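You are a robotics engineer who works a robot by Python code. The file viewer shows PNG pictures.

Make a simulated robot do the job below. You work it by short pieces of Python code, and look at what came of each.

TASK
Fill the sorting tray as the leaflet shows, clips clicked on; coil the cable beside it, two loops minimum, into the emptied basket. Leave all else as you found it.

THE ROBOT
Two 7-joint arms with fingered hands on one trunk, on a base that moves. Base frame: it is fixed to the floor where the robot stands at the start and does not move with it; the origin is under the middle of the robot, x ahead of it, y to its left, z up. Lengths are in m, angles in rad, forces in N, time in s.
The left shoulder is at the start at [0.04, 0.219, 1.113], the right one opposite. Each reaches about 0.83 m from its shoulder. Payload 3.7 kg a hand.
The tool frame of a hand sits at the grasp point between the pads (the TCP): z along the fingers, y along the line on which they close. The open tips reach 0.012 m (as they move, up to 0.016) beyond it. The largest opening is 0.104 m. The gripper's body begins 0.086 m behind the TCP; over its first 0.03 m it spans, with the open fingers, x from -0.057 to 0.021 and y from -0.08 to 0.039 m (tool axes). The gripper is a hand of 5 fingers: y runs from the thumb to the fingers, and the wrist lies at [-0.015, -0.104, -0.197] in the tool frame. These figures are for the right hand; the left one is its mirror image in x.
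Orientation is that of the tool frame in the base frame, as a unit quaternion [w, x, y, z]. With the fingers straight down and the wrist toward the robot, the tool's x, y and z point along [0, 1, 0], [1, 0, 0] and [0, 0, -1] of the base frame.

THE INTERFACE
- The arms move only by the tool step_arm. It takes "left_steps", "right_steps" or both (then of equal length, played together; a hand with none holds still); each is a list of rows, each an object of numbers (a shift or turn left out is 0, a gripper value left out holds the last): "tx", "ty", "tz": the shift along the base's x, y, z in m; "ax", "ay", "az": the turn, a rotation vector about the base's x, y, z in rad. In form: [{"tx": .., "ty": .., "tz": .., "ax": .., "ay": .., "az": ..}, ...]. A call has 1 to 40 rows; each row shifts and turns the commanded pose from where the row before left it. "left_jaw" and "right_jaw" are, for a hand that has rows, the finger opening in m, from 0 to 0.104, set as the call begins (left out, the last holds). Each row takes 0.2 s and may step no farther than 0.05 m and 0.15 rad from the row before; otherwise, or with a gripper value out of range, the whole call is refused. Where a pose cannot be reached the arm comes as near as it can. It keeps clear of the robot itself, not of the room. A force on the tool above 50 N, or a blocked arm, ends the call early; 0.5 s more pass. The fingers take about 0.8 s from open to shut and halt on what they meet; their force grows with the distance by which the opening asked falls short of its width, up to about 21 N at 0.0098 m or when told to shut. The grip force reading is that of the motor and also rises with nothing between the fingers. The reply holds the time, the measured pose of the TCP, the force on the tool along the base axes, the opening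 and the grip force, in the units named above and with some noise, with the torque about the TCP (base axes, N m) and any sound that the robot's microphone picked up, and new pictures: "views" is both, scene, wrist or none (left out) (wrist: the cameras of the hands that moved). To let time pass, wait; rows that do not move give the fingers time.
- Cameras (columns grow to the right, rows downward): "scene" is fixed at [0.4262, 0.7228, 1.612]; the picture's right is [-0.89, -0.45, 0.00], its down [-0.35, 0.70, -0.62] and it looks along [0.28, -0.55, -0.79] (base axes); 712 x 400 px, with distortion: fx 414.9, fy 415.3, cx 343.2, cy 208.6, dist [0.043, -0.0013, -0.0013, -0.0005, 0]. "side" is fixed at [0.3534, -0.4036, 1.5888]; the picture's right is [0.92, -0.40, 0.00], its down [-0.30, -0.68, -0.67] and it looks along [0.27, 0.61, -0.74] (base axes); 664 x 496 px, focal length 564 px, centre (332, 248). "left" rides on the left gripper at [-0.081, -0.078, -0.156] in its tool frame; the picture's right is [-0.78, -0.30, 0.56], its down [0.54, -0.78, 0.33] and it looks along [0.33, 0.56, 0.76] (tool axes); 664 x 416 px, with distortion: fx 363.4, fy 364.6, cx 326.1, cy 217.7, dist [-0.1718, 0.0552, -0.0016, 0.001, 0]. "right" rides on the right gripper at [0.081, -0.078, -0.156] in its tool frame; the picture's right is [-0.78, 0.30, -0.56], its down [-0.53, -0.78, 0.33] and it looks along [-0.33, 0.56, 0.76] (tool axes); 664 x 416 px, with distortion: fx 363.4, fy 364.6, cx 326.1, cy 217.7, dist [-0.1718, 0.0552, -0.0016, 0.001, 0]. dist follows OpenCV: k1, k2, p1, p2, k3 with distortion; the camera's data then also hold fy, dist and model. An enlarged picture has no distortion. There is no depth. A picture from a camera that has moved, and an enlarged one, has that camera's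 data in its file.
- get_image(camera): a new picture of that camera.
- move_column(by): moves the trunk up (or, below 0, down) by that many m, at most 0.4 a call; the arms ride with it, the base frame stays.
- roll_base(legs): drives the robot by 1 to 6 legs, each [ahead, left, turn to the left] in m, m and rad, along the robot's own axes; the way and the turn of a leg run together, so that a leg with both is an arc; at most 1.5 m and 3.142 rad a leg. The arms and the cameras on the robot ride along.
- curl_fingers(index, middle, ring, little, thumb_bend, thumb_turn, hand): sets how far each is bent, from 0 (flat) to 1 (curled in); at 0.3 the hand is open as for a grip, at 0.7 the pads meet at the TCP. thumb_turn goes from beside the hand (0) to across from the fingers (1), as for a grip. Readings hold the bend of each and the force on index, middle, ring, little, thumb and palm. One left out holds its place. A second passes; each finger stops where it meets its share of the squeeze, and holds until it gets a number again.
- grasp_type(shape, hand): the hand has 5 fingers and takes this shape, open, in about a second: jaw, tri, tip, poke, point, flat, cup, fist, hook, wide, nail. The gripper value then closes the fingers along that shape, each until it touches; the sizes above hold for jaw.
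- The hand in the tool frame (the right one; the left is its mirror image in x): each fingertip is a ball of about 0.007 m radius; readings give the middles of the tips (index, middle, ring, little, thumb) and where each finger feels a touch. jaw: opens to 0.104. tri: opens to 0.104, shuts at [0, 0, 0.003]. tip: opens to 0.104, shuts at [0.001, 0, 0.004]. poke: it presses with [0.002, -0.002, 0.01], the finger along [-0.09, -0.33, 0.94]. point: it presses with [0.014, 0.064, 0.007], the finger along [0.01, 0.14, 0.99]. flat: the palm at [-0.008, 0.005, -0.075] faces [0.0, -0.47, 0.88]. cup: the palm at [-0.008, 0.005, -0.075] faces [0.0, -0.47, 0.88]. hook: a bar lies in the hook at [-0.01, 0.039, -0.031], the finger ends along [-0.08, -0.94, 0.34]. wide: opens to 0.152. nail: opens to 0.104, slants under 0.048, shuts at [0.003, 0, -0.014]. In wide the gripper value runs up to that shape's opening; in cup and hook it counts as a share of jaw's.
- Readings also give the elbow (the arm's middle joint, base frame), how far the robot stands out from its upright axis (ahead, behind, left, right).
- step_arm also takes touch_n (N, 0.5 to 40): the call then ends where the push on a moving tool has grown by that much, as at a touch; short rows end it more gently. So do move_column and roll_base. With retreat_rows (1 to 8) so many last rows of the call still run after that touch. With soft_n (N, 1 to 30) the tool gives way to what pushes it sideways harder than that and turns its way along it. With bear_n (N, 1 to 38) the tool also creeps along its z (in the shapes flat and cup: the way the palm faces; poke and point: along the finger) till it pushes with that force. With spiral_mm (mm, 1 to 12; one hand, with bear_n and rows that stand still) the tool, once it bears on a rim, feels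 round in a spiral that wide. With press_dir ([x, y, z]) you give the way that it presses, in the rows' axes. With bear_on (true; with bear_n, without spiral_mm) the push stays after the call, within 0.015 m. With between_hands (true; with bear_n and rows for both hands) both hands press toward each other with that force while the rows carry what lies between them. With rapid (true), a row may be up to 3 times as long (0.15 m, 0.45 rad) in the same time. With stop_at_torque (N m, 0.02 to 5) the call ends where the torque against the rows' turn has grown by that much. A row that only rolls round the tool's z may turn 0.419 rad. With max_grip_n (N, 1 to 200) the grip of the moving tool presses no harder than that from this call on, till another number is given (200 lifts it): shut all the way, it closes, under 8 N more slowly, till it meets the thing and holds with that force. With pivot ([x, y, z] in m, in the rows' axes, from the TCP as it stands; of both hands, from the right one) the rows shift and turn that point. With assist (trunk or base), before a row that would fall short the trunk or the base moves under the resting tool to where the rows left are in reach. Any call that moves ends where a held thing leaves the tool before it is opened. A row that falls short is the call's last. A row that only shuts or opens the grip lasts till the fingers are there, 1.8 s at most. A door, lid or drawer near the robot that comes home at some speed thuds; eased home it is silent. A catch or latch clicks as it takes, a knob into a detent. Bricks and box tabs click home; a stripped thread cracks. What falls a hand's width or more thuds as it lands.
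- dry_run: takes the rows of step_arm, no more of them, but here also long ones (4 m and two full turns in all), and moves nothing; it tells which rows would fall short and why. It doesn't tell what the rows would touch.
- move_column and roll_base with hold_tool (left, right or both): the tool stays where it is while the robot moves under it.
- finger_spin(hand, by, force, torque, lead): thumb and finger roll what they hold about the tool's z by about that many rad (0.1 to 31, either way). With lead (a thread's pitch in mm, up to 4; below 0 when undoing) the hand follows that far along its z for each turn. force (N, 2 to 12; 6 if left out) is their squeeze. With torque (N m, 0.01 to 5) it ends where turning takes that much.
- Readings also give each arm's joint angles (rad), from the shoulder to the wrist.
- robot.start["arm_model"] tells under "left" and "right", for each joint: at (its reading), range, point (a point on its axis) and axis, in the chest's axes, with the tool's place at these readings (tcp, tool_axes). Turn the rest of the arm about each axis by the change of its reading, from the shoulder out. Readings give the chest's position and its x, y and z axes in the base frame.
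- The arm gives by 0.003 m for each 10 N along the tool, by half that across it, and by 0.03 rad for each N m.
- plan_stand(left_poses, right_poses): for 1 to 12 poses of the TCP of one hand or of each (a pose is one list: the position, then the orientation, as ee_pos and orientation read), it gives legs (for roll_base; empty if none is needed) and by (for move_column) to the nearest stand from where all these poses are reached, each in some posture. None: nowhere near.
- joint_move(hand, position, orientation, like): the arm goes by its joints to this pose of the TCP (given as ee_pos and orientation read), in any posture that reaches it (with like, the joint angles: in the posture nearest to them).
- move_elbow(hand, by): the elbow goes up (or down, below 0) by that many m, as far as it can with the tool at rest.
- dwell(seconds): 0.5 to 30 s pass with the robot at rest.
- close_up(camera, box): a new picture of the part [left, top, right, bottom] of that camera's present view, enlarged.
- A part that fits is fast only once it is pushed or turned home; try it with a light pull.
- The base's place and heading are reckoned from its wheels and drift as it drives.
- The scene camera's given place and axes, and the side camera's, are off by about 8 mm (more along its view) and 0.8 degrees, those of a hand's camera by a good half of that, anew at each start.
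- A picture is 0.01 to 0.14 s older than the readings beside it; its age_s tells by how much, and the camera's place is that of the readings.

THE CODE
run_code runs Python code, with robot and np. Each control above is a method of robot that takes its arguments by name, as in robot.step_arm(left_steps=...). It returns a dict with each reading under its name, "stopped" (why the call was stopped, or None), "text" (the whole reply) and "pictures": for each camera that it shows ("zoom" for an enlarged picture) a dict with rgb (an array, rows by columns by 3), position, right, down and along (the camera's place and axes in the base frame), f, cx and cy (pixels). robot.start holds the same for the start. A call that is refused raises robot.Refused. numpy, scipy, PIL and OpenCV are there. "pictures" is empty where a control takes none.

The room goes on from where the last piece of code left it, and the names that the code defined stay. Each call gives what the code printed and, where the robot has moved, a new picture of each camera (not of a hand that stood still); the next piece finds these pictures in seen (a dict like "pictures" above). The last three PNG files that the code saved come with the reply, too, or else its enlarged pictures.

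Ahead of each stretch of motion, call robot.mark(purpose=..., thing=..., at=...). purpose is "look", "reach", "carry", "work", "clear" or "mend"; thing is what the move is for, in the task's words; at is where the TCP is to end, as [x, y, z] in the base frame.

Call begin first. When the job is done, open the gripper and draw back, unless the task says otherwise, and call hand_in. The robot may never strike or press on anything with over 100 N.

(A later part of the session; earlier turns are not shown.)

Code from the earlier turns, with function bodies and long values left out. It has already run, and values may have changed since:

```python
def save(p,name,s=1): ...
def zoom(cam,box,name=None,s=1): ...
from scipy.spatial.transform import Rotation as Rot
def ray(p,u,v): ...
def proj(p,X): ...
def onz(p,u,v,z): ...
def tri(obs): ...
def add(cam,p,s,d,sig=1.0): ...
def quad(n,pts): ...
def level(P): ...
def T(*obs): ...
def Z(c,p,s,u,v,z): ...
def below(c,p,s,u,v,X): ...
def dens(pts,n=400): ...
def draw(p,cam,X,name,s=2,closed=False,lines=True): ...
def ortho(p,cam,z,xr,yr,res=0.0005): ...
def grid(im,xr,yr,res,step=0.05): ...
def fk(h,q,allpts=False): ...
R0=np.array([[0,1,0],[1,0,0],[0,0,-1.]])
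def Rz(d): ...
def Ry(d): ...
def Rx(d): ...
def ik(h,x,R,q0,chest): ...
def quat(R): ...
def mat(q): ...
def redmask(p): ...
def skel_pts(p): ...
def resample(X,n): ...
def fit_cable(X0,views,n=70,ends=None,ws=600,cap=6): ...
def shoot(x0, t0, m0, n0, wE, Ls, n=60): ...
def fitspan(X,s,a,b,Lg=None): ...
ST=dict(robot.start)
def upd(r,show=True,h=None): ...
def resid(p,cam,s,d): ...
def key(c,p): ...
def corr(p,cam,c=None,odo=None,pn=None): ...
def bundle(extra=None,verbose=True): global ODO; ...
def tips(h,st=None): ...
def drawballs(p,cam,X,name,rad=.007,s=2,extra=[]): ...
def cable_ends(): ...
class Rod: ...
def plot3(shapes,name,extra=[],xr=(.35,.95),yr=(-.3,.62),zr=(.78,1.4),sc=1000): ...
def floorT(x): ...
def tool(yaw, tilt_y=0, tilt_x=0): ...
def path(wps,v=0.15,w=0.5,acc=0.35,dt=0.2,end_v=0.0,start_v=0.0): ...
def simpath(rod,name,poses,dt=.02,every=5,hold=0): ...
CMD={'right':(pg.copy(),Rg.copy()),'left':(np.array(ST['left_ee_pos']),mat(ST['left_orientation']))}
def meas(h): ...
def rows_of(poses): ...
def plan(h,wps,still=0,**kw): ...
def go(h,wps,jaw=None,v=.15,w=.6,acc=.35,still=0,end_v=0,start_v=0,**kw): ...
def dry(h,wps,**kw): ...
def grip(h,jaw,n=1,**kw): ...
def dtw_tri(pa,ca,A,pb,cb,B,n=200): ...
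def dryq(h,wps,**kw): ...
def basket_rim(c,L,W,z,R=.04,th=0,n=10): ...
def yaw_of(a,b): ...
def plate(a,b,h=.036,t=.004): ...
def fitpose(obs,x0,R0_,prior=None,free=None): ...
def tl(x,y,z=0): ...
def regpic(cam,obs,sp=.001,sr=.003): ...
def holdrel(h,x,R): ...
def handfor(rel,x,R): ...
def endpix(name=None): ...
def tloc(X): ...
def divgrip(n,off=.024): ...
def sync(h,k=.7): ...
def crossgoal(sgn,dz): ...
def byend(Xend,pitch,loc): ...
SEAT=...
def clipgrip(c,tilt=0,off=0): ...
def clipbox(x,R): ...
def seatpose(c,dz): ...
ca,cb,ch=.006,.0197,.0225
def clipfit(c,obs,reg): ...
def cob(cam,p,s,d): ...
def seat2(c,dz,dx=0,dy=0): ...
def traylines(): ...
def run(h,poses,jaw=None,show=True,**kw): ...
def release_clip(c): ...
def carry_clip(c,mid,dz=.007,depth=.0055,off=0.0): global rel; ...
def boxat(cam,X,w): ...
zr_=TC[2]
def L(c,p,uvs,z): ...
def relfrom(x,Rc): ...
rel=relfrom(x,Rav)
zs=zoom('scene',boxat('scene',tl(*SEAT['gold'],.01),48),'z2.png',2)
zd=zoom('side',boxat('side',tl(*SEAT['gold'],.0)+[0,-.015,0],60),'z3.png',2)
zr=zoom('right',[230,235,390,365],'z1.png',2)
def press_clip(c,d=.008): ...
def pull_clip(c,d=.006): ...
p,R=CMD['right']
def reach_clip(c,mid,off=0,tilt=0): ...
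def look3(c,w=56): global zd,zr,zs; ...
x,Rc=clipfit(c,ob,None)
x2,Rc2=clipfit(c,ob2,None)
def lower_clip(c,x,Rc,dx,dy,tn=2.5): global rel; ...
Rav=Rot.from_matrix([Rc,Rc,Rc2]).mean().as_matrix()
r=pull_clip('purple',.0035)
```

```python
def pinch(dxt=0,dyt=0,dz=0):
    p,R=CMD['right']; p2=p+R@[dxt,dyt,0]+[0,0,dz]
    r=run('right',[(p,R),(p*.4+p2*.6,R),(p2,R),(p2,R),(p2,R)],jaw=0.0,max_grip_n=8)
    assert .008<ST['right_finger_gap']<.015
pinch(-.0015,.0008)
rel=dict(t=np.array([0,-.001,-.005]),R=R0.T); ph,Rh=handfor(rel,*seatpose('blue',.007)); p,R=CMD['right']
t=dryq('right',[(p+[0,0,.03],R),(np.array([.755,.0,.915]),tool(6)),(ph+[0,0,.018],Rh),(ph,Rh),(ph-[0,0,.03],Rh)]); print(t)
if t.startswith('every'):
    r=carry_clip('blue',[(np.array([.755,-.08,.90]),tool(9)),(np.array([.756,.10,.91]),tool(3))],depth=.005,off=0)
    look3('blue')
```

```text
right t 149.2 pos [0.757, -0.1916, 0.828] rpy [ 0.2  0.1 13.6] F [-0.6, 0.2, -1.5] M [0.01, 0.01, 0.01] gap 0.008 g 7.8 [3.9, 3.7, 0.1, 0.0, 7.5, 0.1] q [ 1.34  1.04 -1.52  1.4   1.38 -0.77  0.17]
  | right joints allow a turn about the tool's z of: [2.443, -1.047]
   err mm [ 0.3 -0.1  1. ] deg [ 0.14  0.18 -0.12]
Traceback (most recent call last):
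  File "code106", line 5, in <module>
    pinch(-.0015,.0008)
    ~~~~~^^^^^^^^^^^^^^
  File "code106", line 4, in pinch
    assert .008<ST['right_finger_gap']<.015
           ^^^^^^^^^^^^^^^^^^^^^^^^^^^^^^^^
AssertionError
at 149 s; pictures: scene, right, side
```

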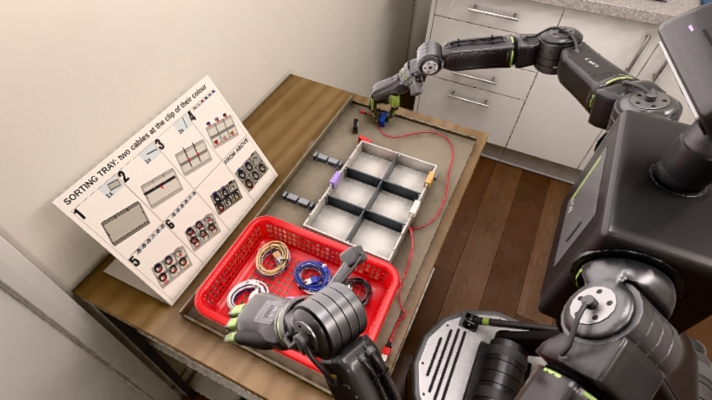

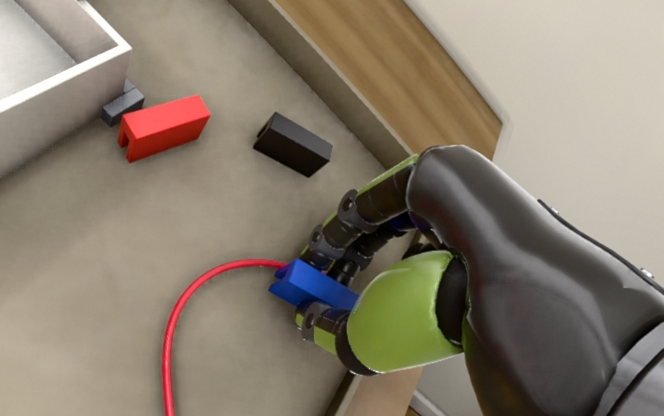

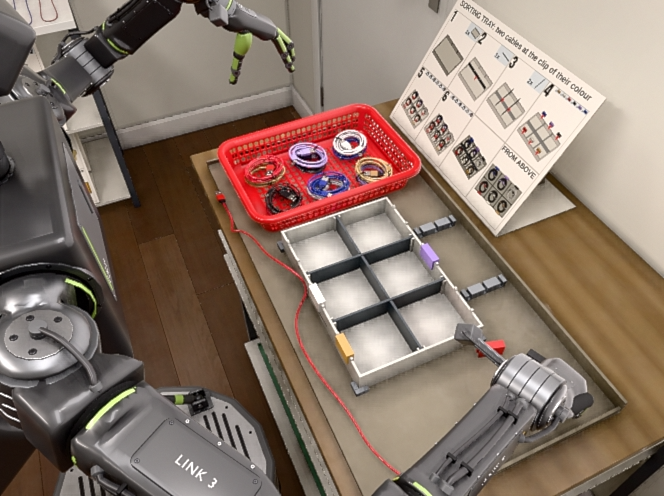

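```python
def pinch(dxt=0,dyt=0,dz=0):
    p,R=CMD['right']; p2=p+R@[dxt,dyt,0]+[0,0,dz]
    r=run('right',[(p,R),(p*.4+p2*.6,R),(p2,R),(p2,R),(p2,R)],jaw=0.0,max_grip_n=8)
    assert .006<ST['right_finger_gap']<.015
rel=dict(t=np.array([0,-.001,-.005]),R=R0.T); ph,Rh=handfor(rel,*seatpose('blue',.007)); p,R=CMD['right']
mid=[(np.array([.755,-.08,.90]),tool(9)),(np.array([.756,.10,.91]),tool(3))]
t=dryq('right',[(p+[0,0,.03],R)]+mid+[(ph+[0,0,.018],Rh),(ph,Rh),(ph-[0,0,.03],Rh)]); print(t)
if t.startswith('every'):
    r=carry_clip('blue',mid,depth=.0045,off=0)
    look3('blue')
```

```text
every row is in reach
right t 153.3 pos [0.7561, 0.2125, 0.8757] rpy [ 0.2 -0.2  0.6] F [-0.6, 0.3, -0.2] M [0.0, 0.02, 0.0] gap 0.0065 g 7.8 [4.6, 3.8, 0.0, 0.0, 8.3, 0.1] q [ 1.5   0.12 -1.6   1.32  0.9  -1.3   1.29]
  | right joints allow a turn about the tool's z of: [1.047, -1.745]
   err mm [-0.6  0.2  0.5] deg [ 0.16 -0.16  0.08]
at 153 s; pictures: scene, right, side, z1.png, z2.png, z3.png
```

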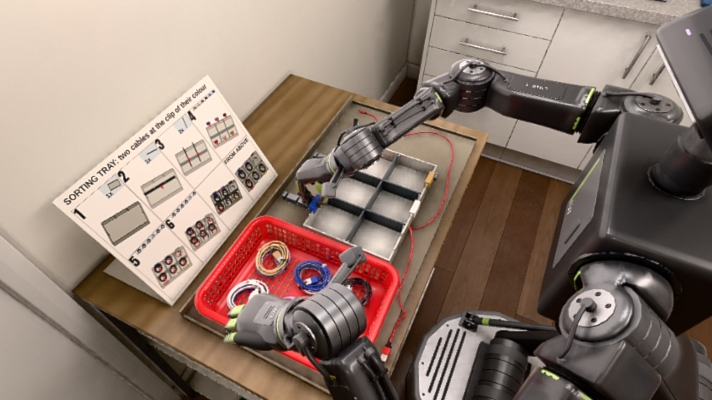

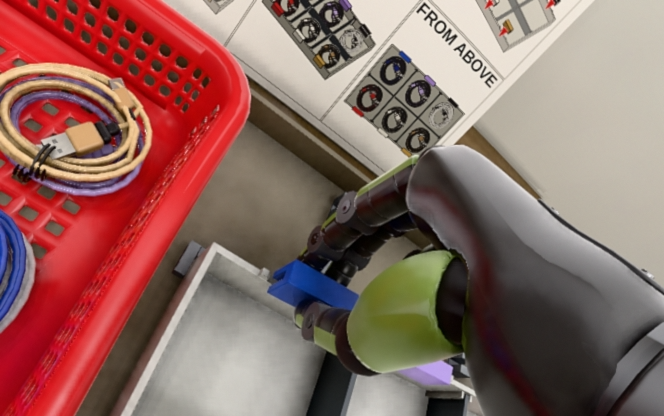

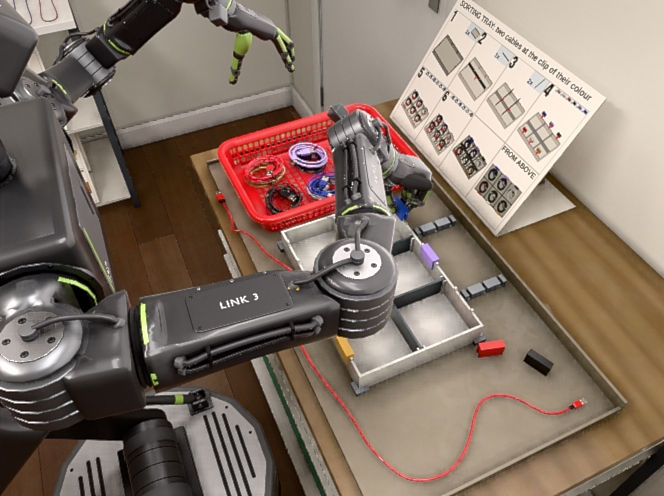

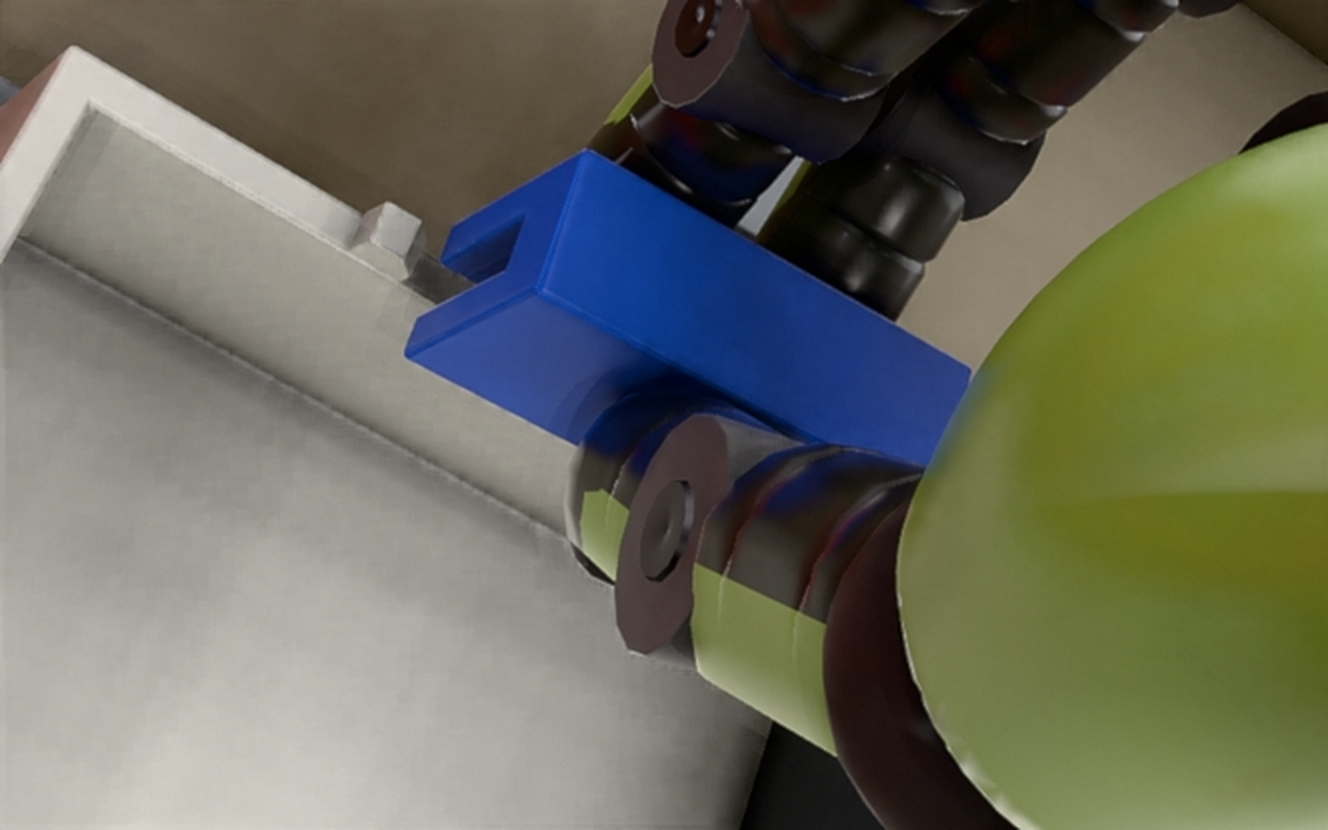

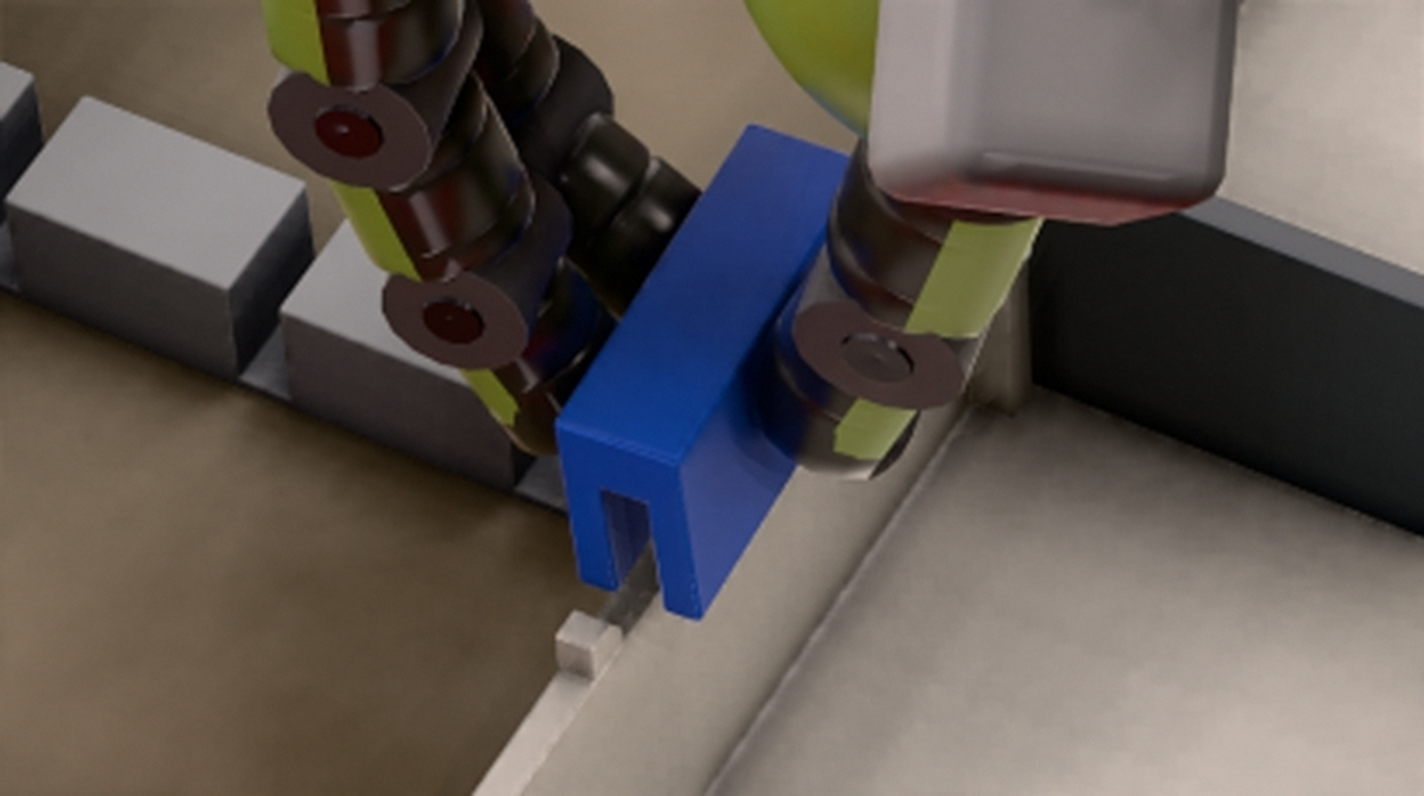

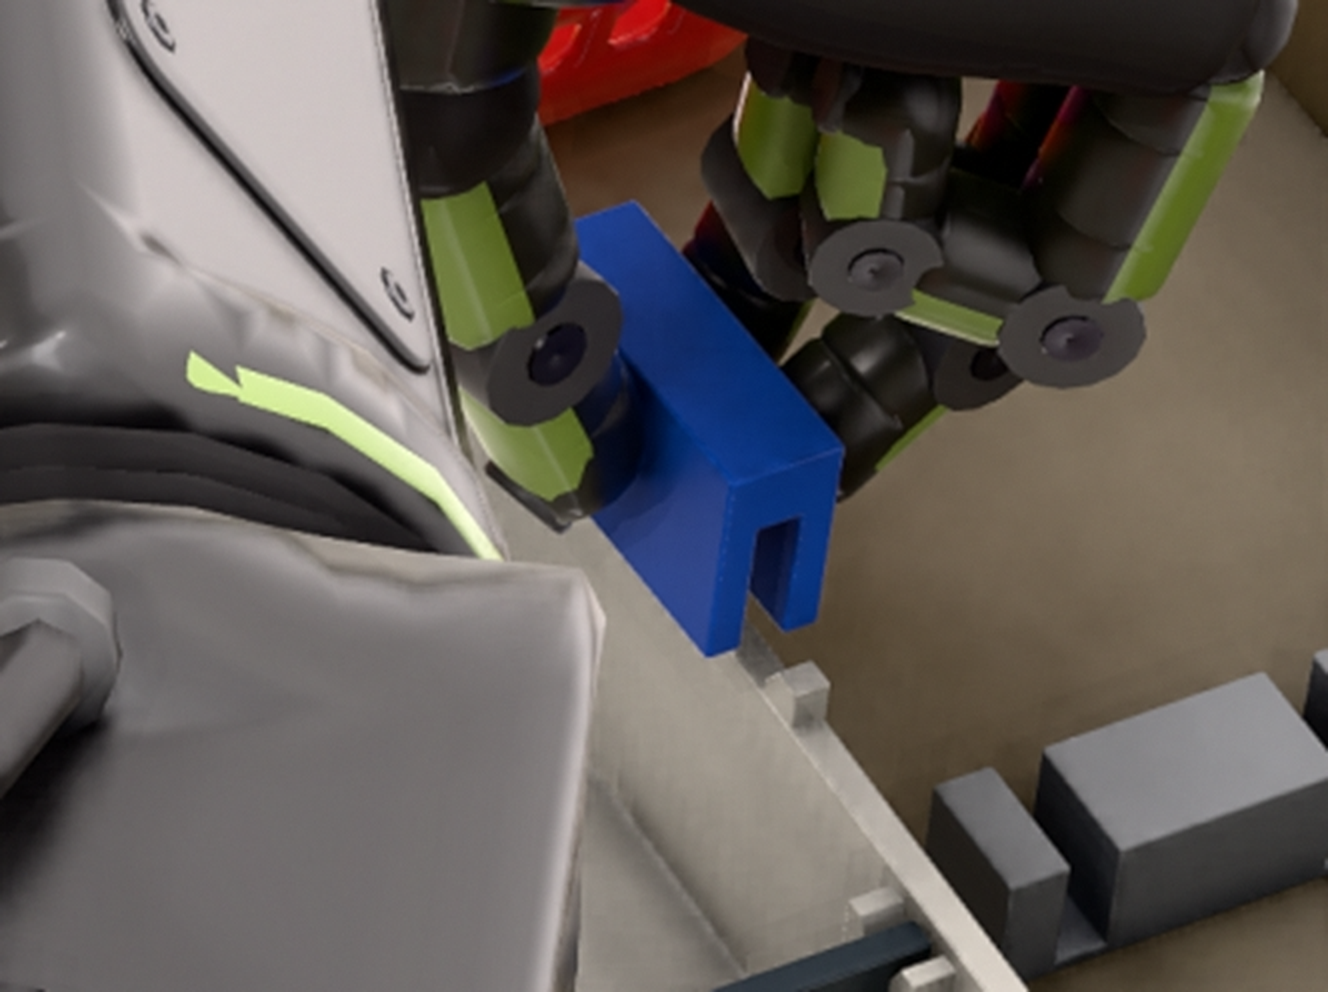

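```python
c='blue'; s0=np.array([*SEAT[c],0])*1000
ob=cob('scene',zs,2,{'++t':(555,421),'-+t':(679,465),'++b':(580,581),'-+b':(701,622),'+-t':(751,123)})+cob('side',zd,2,{'--t':(731,485),'+-t':(841,448),'--b':(706,659),'+-b':(816,623),'++t':(636,201)})
x,Rc=clipfit(c,ob,None)
print('nub tops'); L('scene',zs,[(572,609),(610,622),(555,636),(592,648)],zr_+.005); L('side',zd,[(777,672),(811,660),(831,687),(797,698)],zr_+.005)
print('wall edges'); L('scene',zs,[(557,669),(593,682),(470,797),(514,797)],zr_); L('side',zd,[(793,730),(826,720),(1034,992)],zr_)
ob2=cob('right',zr,2,{'++t':(589,148),'-+t':(538,289),'-+b':(403,357),'++b':(451,228),'+-t':(973,371)})
x2,Rc2=clipfit(c,ob2,None)
L('right',zr,[(388,200),(424,221),(405,258),(369,238)],zr_+.005);L('right',zr,[(90,101),(348,252),(75,43),(364,213)],zr_)
print(ST['right_fingertips'])
PB1=zoom('right',[0,40,240,240],'z1.png',2); PB1b=robot.get_image(camera='right')['pictures']['right']
PL=zoom('right',[330,30,480,160],'z2.png',2)
```

```text
res [ 1.4  0.9 -0.3  0.3  0.8 -0.5 -0.5  0.3  1.5  1.4  0.5 -0.3  1.6 -0.4 -0.2  0.1  0.1 -0.5  1.3 -0.9] scale [ 0.0485 -0.0001  0.0444]
bottom centre rel seat [-2.16  0.36  8.03] top [-1.43  0.62 30.52] rpy [-0.62  1.88  1.37]
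nub tops
   scene (572, 609) [ 3.42 22.55  5.  ]
   scene (610, 622) [-0.53 22.3   5.  ]
   scene (555, 636) [ 3.27 26.06  5.  ]
   scene (592, 648) [-0.53 25.75  5.  ]
   side (777, 672) [ -1.15 -21.94   5.  ]
   side (811, 660) [  2.69 -21.89   5.  ]
   side (831, 687) [  2.65 -25.94   5.  ]
   side (797, 698) [ -1.11 -25.86   5.  ]
wall edges
   scene (557, 669) [ 3.34 26.18  0.  ]
   scene (593, 682) [-0.45 26.01  0.  ]
   scene (470, 797) [ 3.2  42.93 -0.  ]
   scene (514, 797) [-0.47 41.09  0.  ]
   side (793, 730) [ -0.82 -25.48   0.  ]
   side (826, 720) [  2.79 -25.64   0.  ]
   side (1034, 992) [  3.04 -65.71   0.  ]
res [-0.7  0.4  0.6 -0.3 -0.3  0.1  0.3 -0.3  0.1  0.1] scale [ 0.0199 -0.003   0.0065]
bottom centre rel seat [-2.9   1.11  9.34] top [-1.62  1.19 31.8 ] rpy [-0.08  3.26  2.09]
   right (388, 200) [ 3.35 25.9   5.  ]
   right (424, 221) [ 3.37 22.2   5.  ]
   right (405, 258) [-0.39 22.38  5.  ]
   right (369, 238) [-0.47 26.    5.  ]
   right (90, 101) [-0.36 51.07  0.  ]
   right (348, 252) [-0.46 25.68  0.  ]
   right (75, 43) [ 3.35 54.48  0.  ]
   right (364, 213) [ 3.36 25.88  0.  ]
[[0.0086, 0.0096, 0.0041], [-0.0078, 0.0093, 0.0039], [-0.0244, -0.0047, -0.0646], [-0.0373, -0.0064, -0.0695], [0.0001, -0.0146, 0.0032]]
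at 153 s; pictures: z1.png, z2.png
```

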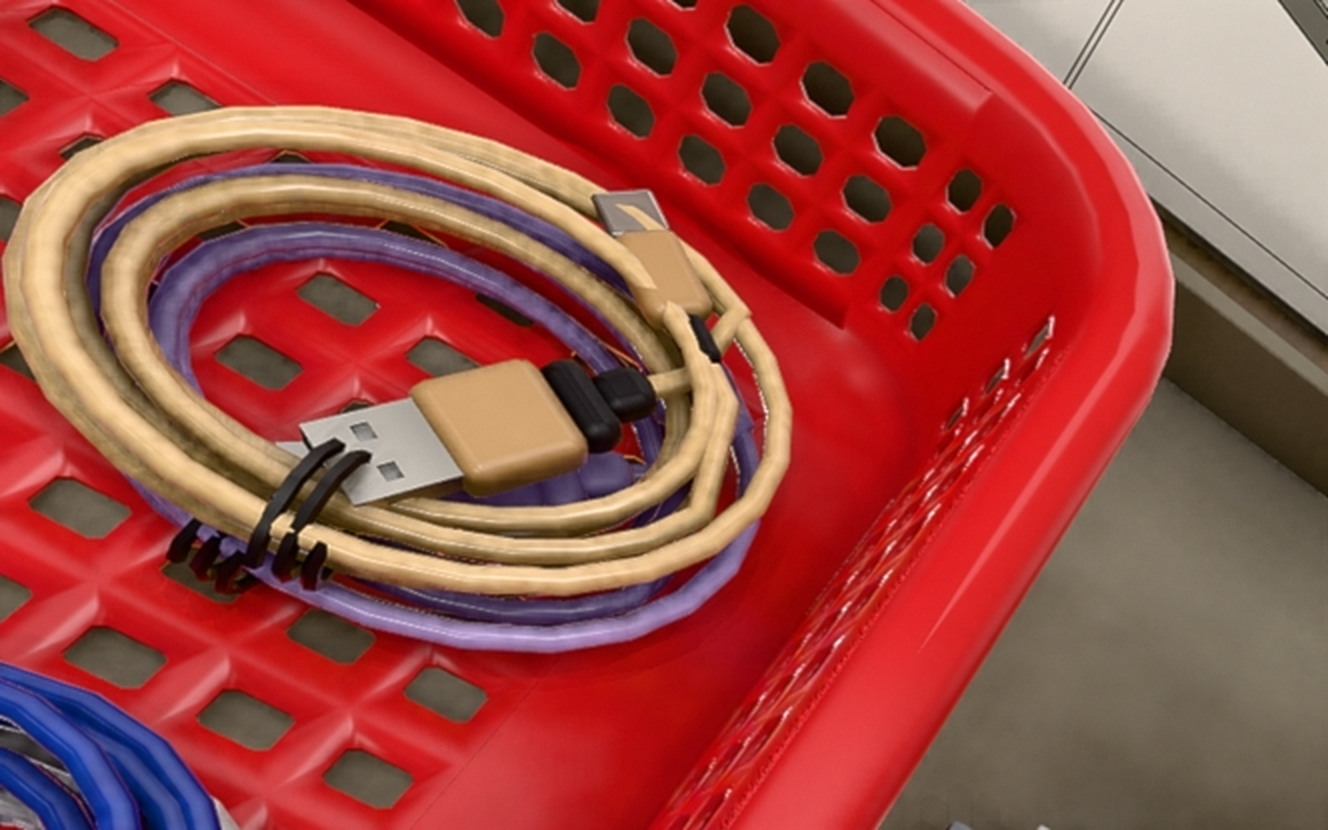

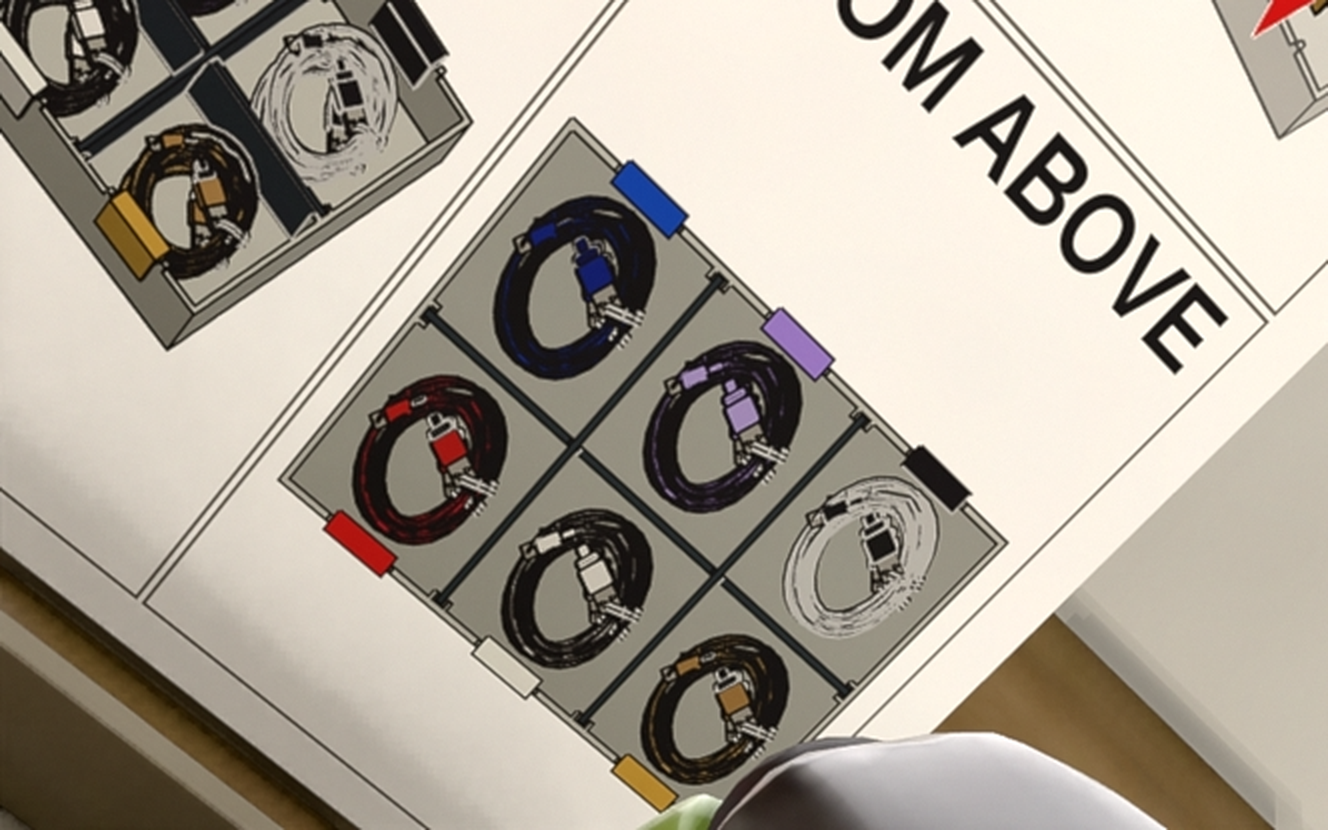

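```python
Rav=Rz(.3)@Rot.from_matrix([Rc,Rc,Rc2]).mean().as_matrix()
r=lower_clip('blue',x,Rav,.0013,.0002)
look3('blue')
```

```text
cmd [0.7567 0.2123 0.8752] -> [0.7596 0.2118 0.8673] meas [0.7561 0.2125 0.8757]
right t 155.2 pos [0.7587, 0.2137, 0.8692] rpy [ 0.7 -2.1 -1.2] F [0.2, 0.2, 0.6] M [0.0, 0.03, 0.02] gap 0.0068 g 7.9 [4.6, 4.2, 0.0, 0.0, 8.4, 0.0] q [ 1.48  0.13 -1.61  1.33  0.84 -1.29  1.35]
STOPPED stopped in row 7 (right hand): the force on the tool changed by as much as was asked; the commanded pose now lies on the row's line, as far along as the tool got
  | right joints allow a turn about the tool's z of: [1.047, -1.745]
  | stopped in row 7 (right hand): the force on the tool changed by as much as was asked; the commanded pose now lies on the row's line, as far along as the tool got
at 155 s; pictures: scene, right, side, z1.png, z2.png, z3.png
```

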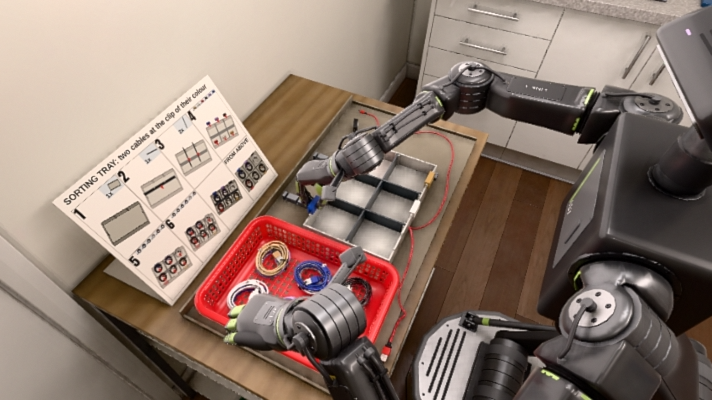

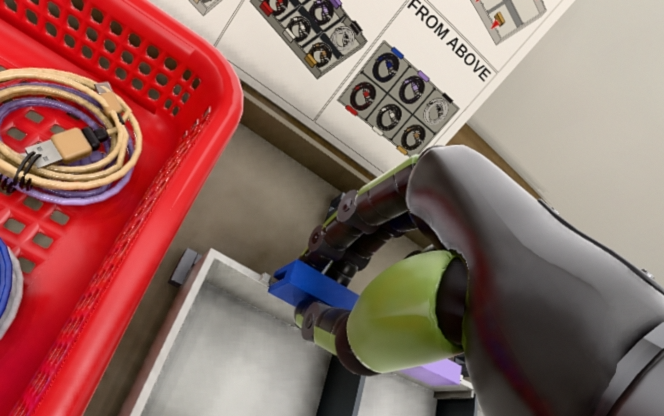

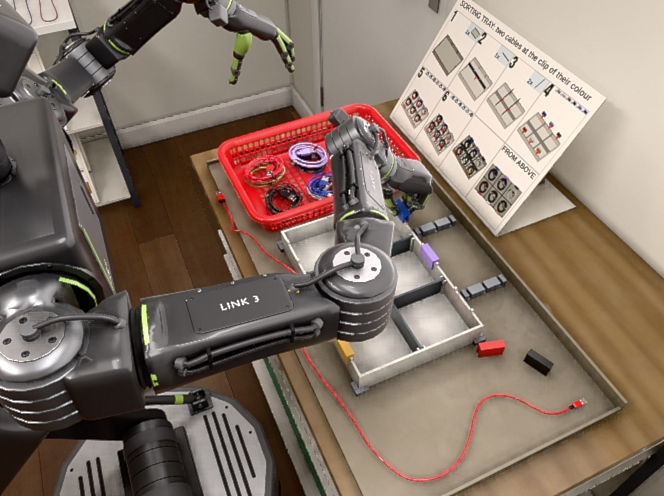

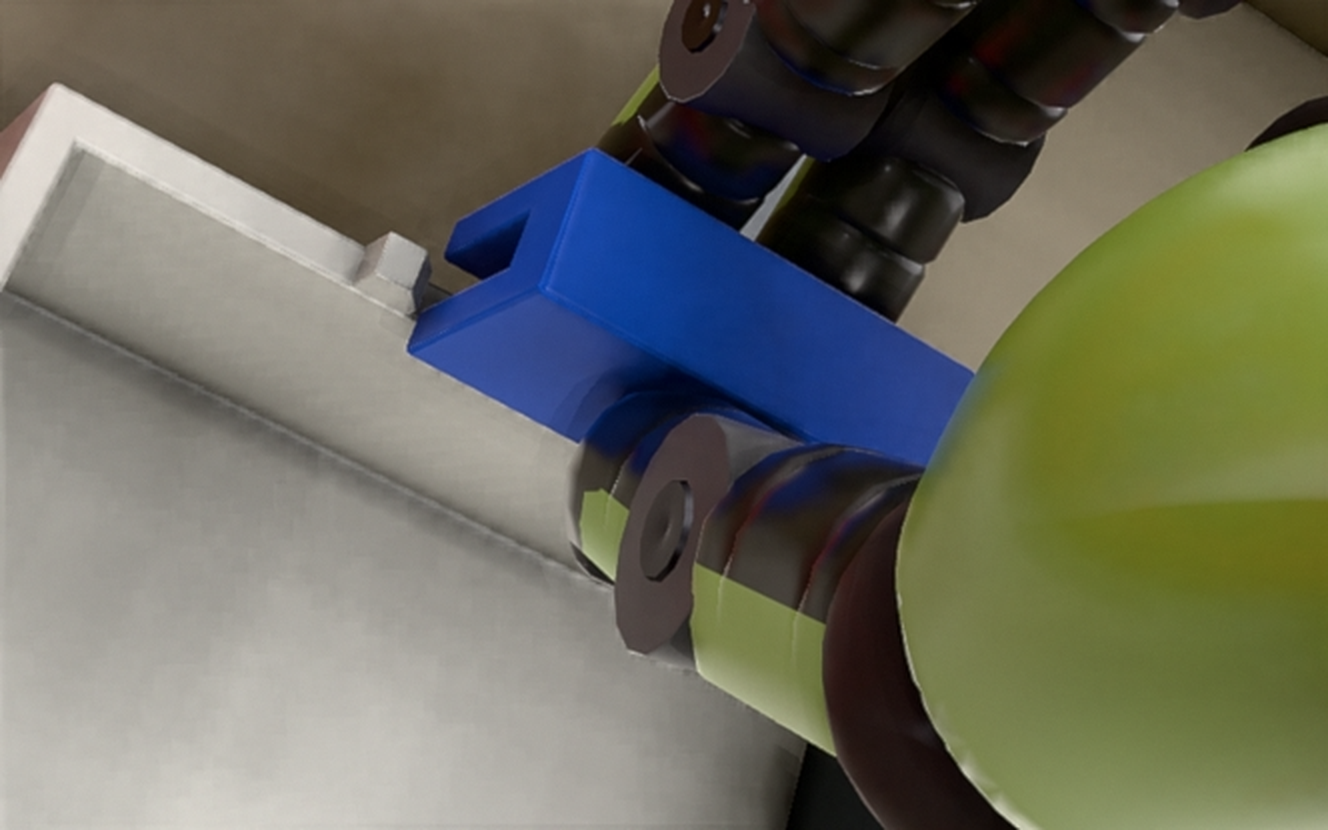

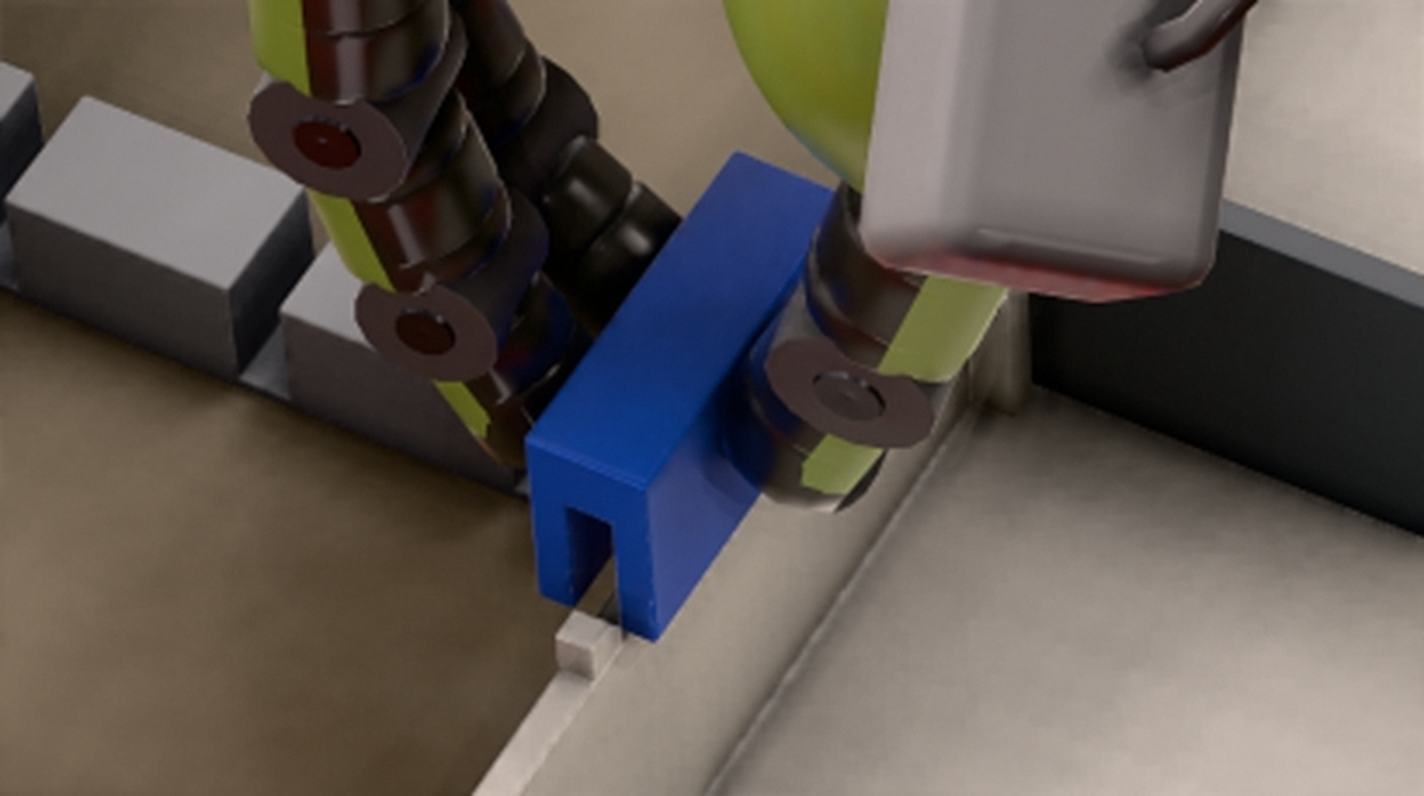

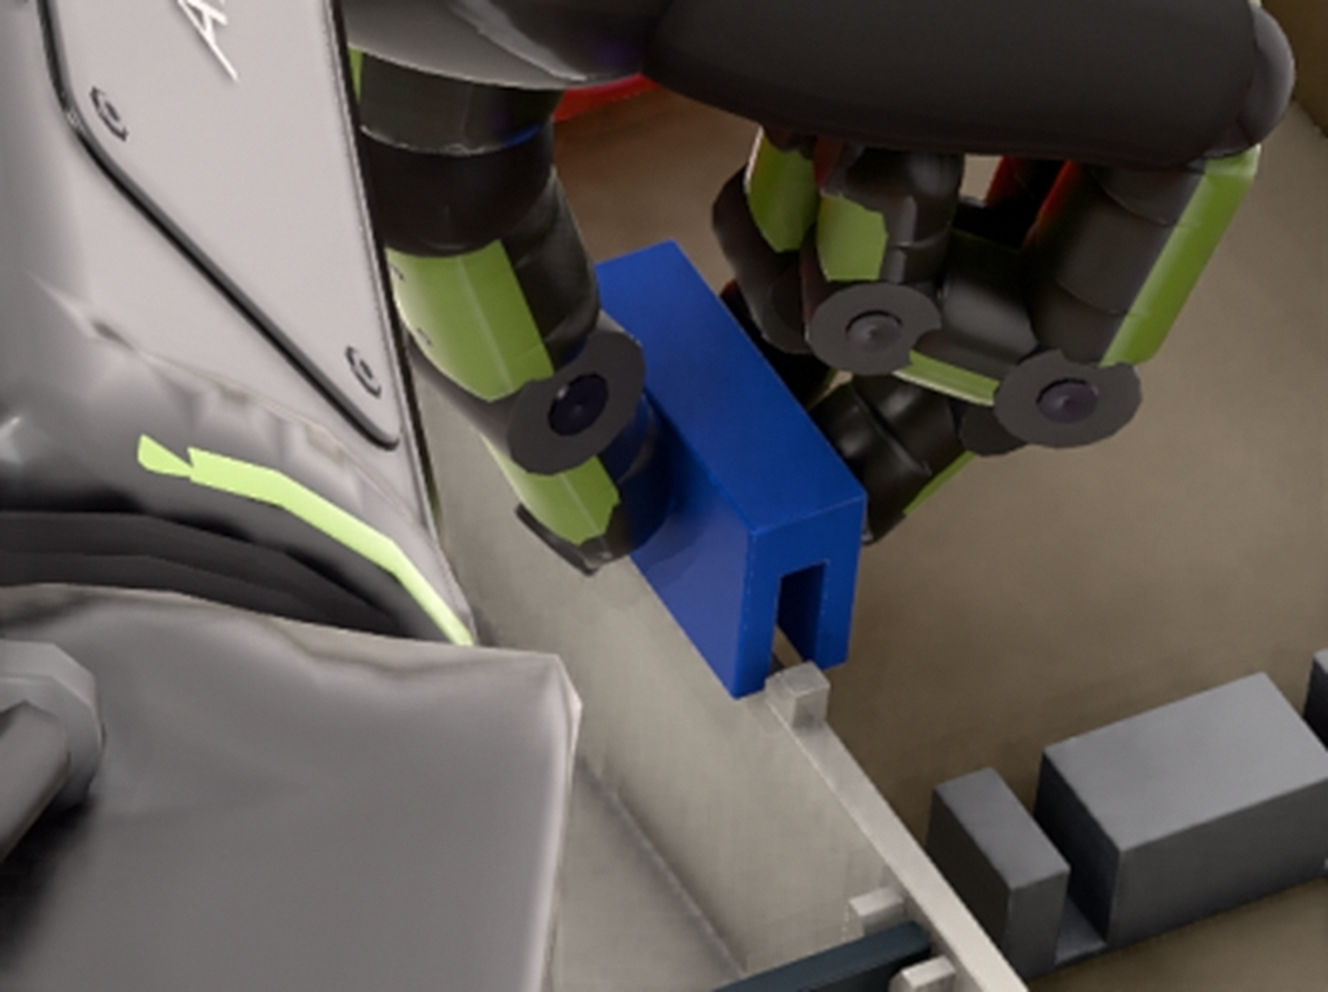

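```python
ob=cob('scene',zs,2,{'++t':(524,438),'-+t':(645,486),'++b':(541,595),'-+b':(658,642),'+-t':(740,151)})+cob('side',zd,2,{'--t':(752,530),'+-t':(866,494),'--b':(734,699),'+-b':(847,662),'++t':(671,240)})
x,Rc=clipfit(c,ob,None)
ob2=cob('right',zr,2,{'++t':(592,146),'-+t':(541,288),'-+b':(406,350),'++b':(455,222)})
x2,Rc2=clipfit(c,ob2,None)
L('right',zr,[(392,230),(428,250),(411,289),(374,270)],zr_+.005);L('right',zr,[(75,140),(352,284),(57,81),(367,245)],zr_)
print('slot'); L('scene',zs,[(574,608),(624,629)],zr_+.0015); L('side',zd,[(766,688),(817,671)],zr_+.0015); L('right',zr,[(443,258),(417,316)],zr_+.0015)
print(CMD['right'][0])
```

```text
res [ 2.2  0.8 -0.2  1.4  0.8 -0.8 -0.7  0.1 -0.2  0.2  0.6  0.4  0.3 -0.3 -0.  -0.  -0.8 -0.1  2.1 -1.4] scale [0.0368 0.0033 0.0417]
bottom centre rel seat [ 2.11 -0.24  1.67] top [ 1.96 -0.22 24.17] rpy [-0.05 -0.4  -0.91]
res [-0.3  0.4  0.3 -0.4 -0.3  0.5  0.3 -0.5] scale [-0.0049  0.      0.0049]
bottom centre rel seat [0.22 1.69 6.34] top [ 0.09  1.58 28.84] rpy [ 0.27 -0.32  0.37]
   right (392, 230) [ 3.28 25.8   5.  ]
   right (428, 250) [ 3.24 22.28  5.  ]
   right (411, 289) [-0.47 22.4   5.  ]
   right (374, 270) [-0.52 25.92  5.  ]
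   right (75, 140) [-0.5  51.12  0.  ]
   right (352, 284) [-0.35 25.65  0.  ]
   right (57, 81) [ 3.15 54.49  0.  ]
   right (367, 245) [ 3.31 25.75  0.  ]
slot
   scene (574, 608) [ 4.83 20.1   1.5 ]
   scene (624, 629) [-0.62 20.17  1.5 ]
   side (766, 688) [ -1.25 -20.56   1.5 ]
   side (817, 671) [  4.46 -20.61   1.5 ]
   right (443, 258) [ 4.84 19.61  1.5 ]
   right (417, 316) [-0.81 19.88  1.5 ]
[0.7596 0.2118 0.8692]
at 155 s; pictures: none, as the robot has not moved
```

```python
def nudge_lower(dx,dy=0,dz=-.0115,yaw=0):
    p,R=CMD['right']; p1=p+[dx,dy,.0003]; R1=Rz(yaw)@R
    poses=[(p,R),(p1,R1),(p1,R1)]+path([(p1,R1),(p1+[0,0,dz],R1)],v=.012,acc=.04)[1:]
    return run('right',poses,touch_n=3)
r=nudge_lower(-.0008,.0002)
look3('blue')
```

```text
right t 157.2 pos [0.7577, 0.2139, 0.857] rpy [ 0.7 -2.1 -1.2] F [1.5, -0.2, 0.9] M [0.0, -0.02, -0.02] gap 0.0067 g 7.3 [4.7, 4.0, 0.0, 0.1, 8.4, 0.0] q [ 1.47  0.13 -1.61  1.33  0.82 -1.28  1.36]
  | right joints allow a turn about the tool's z of: [1.047, -1.745]
   err mm [-1.1  1.9 -1. ] deg [0.15 0.22 0.13]
at 157 s; pictures: scene, right, side, z1.png, z2.png, z3.png
```

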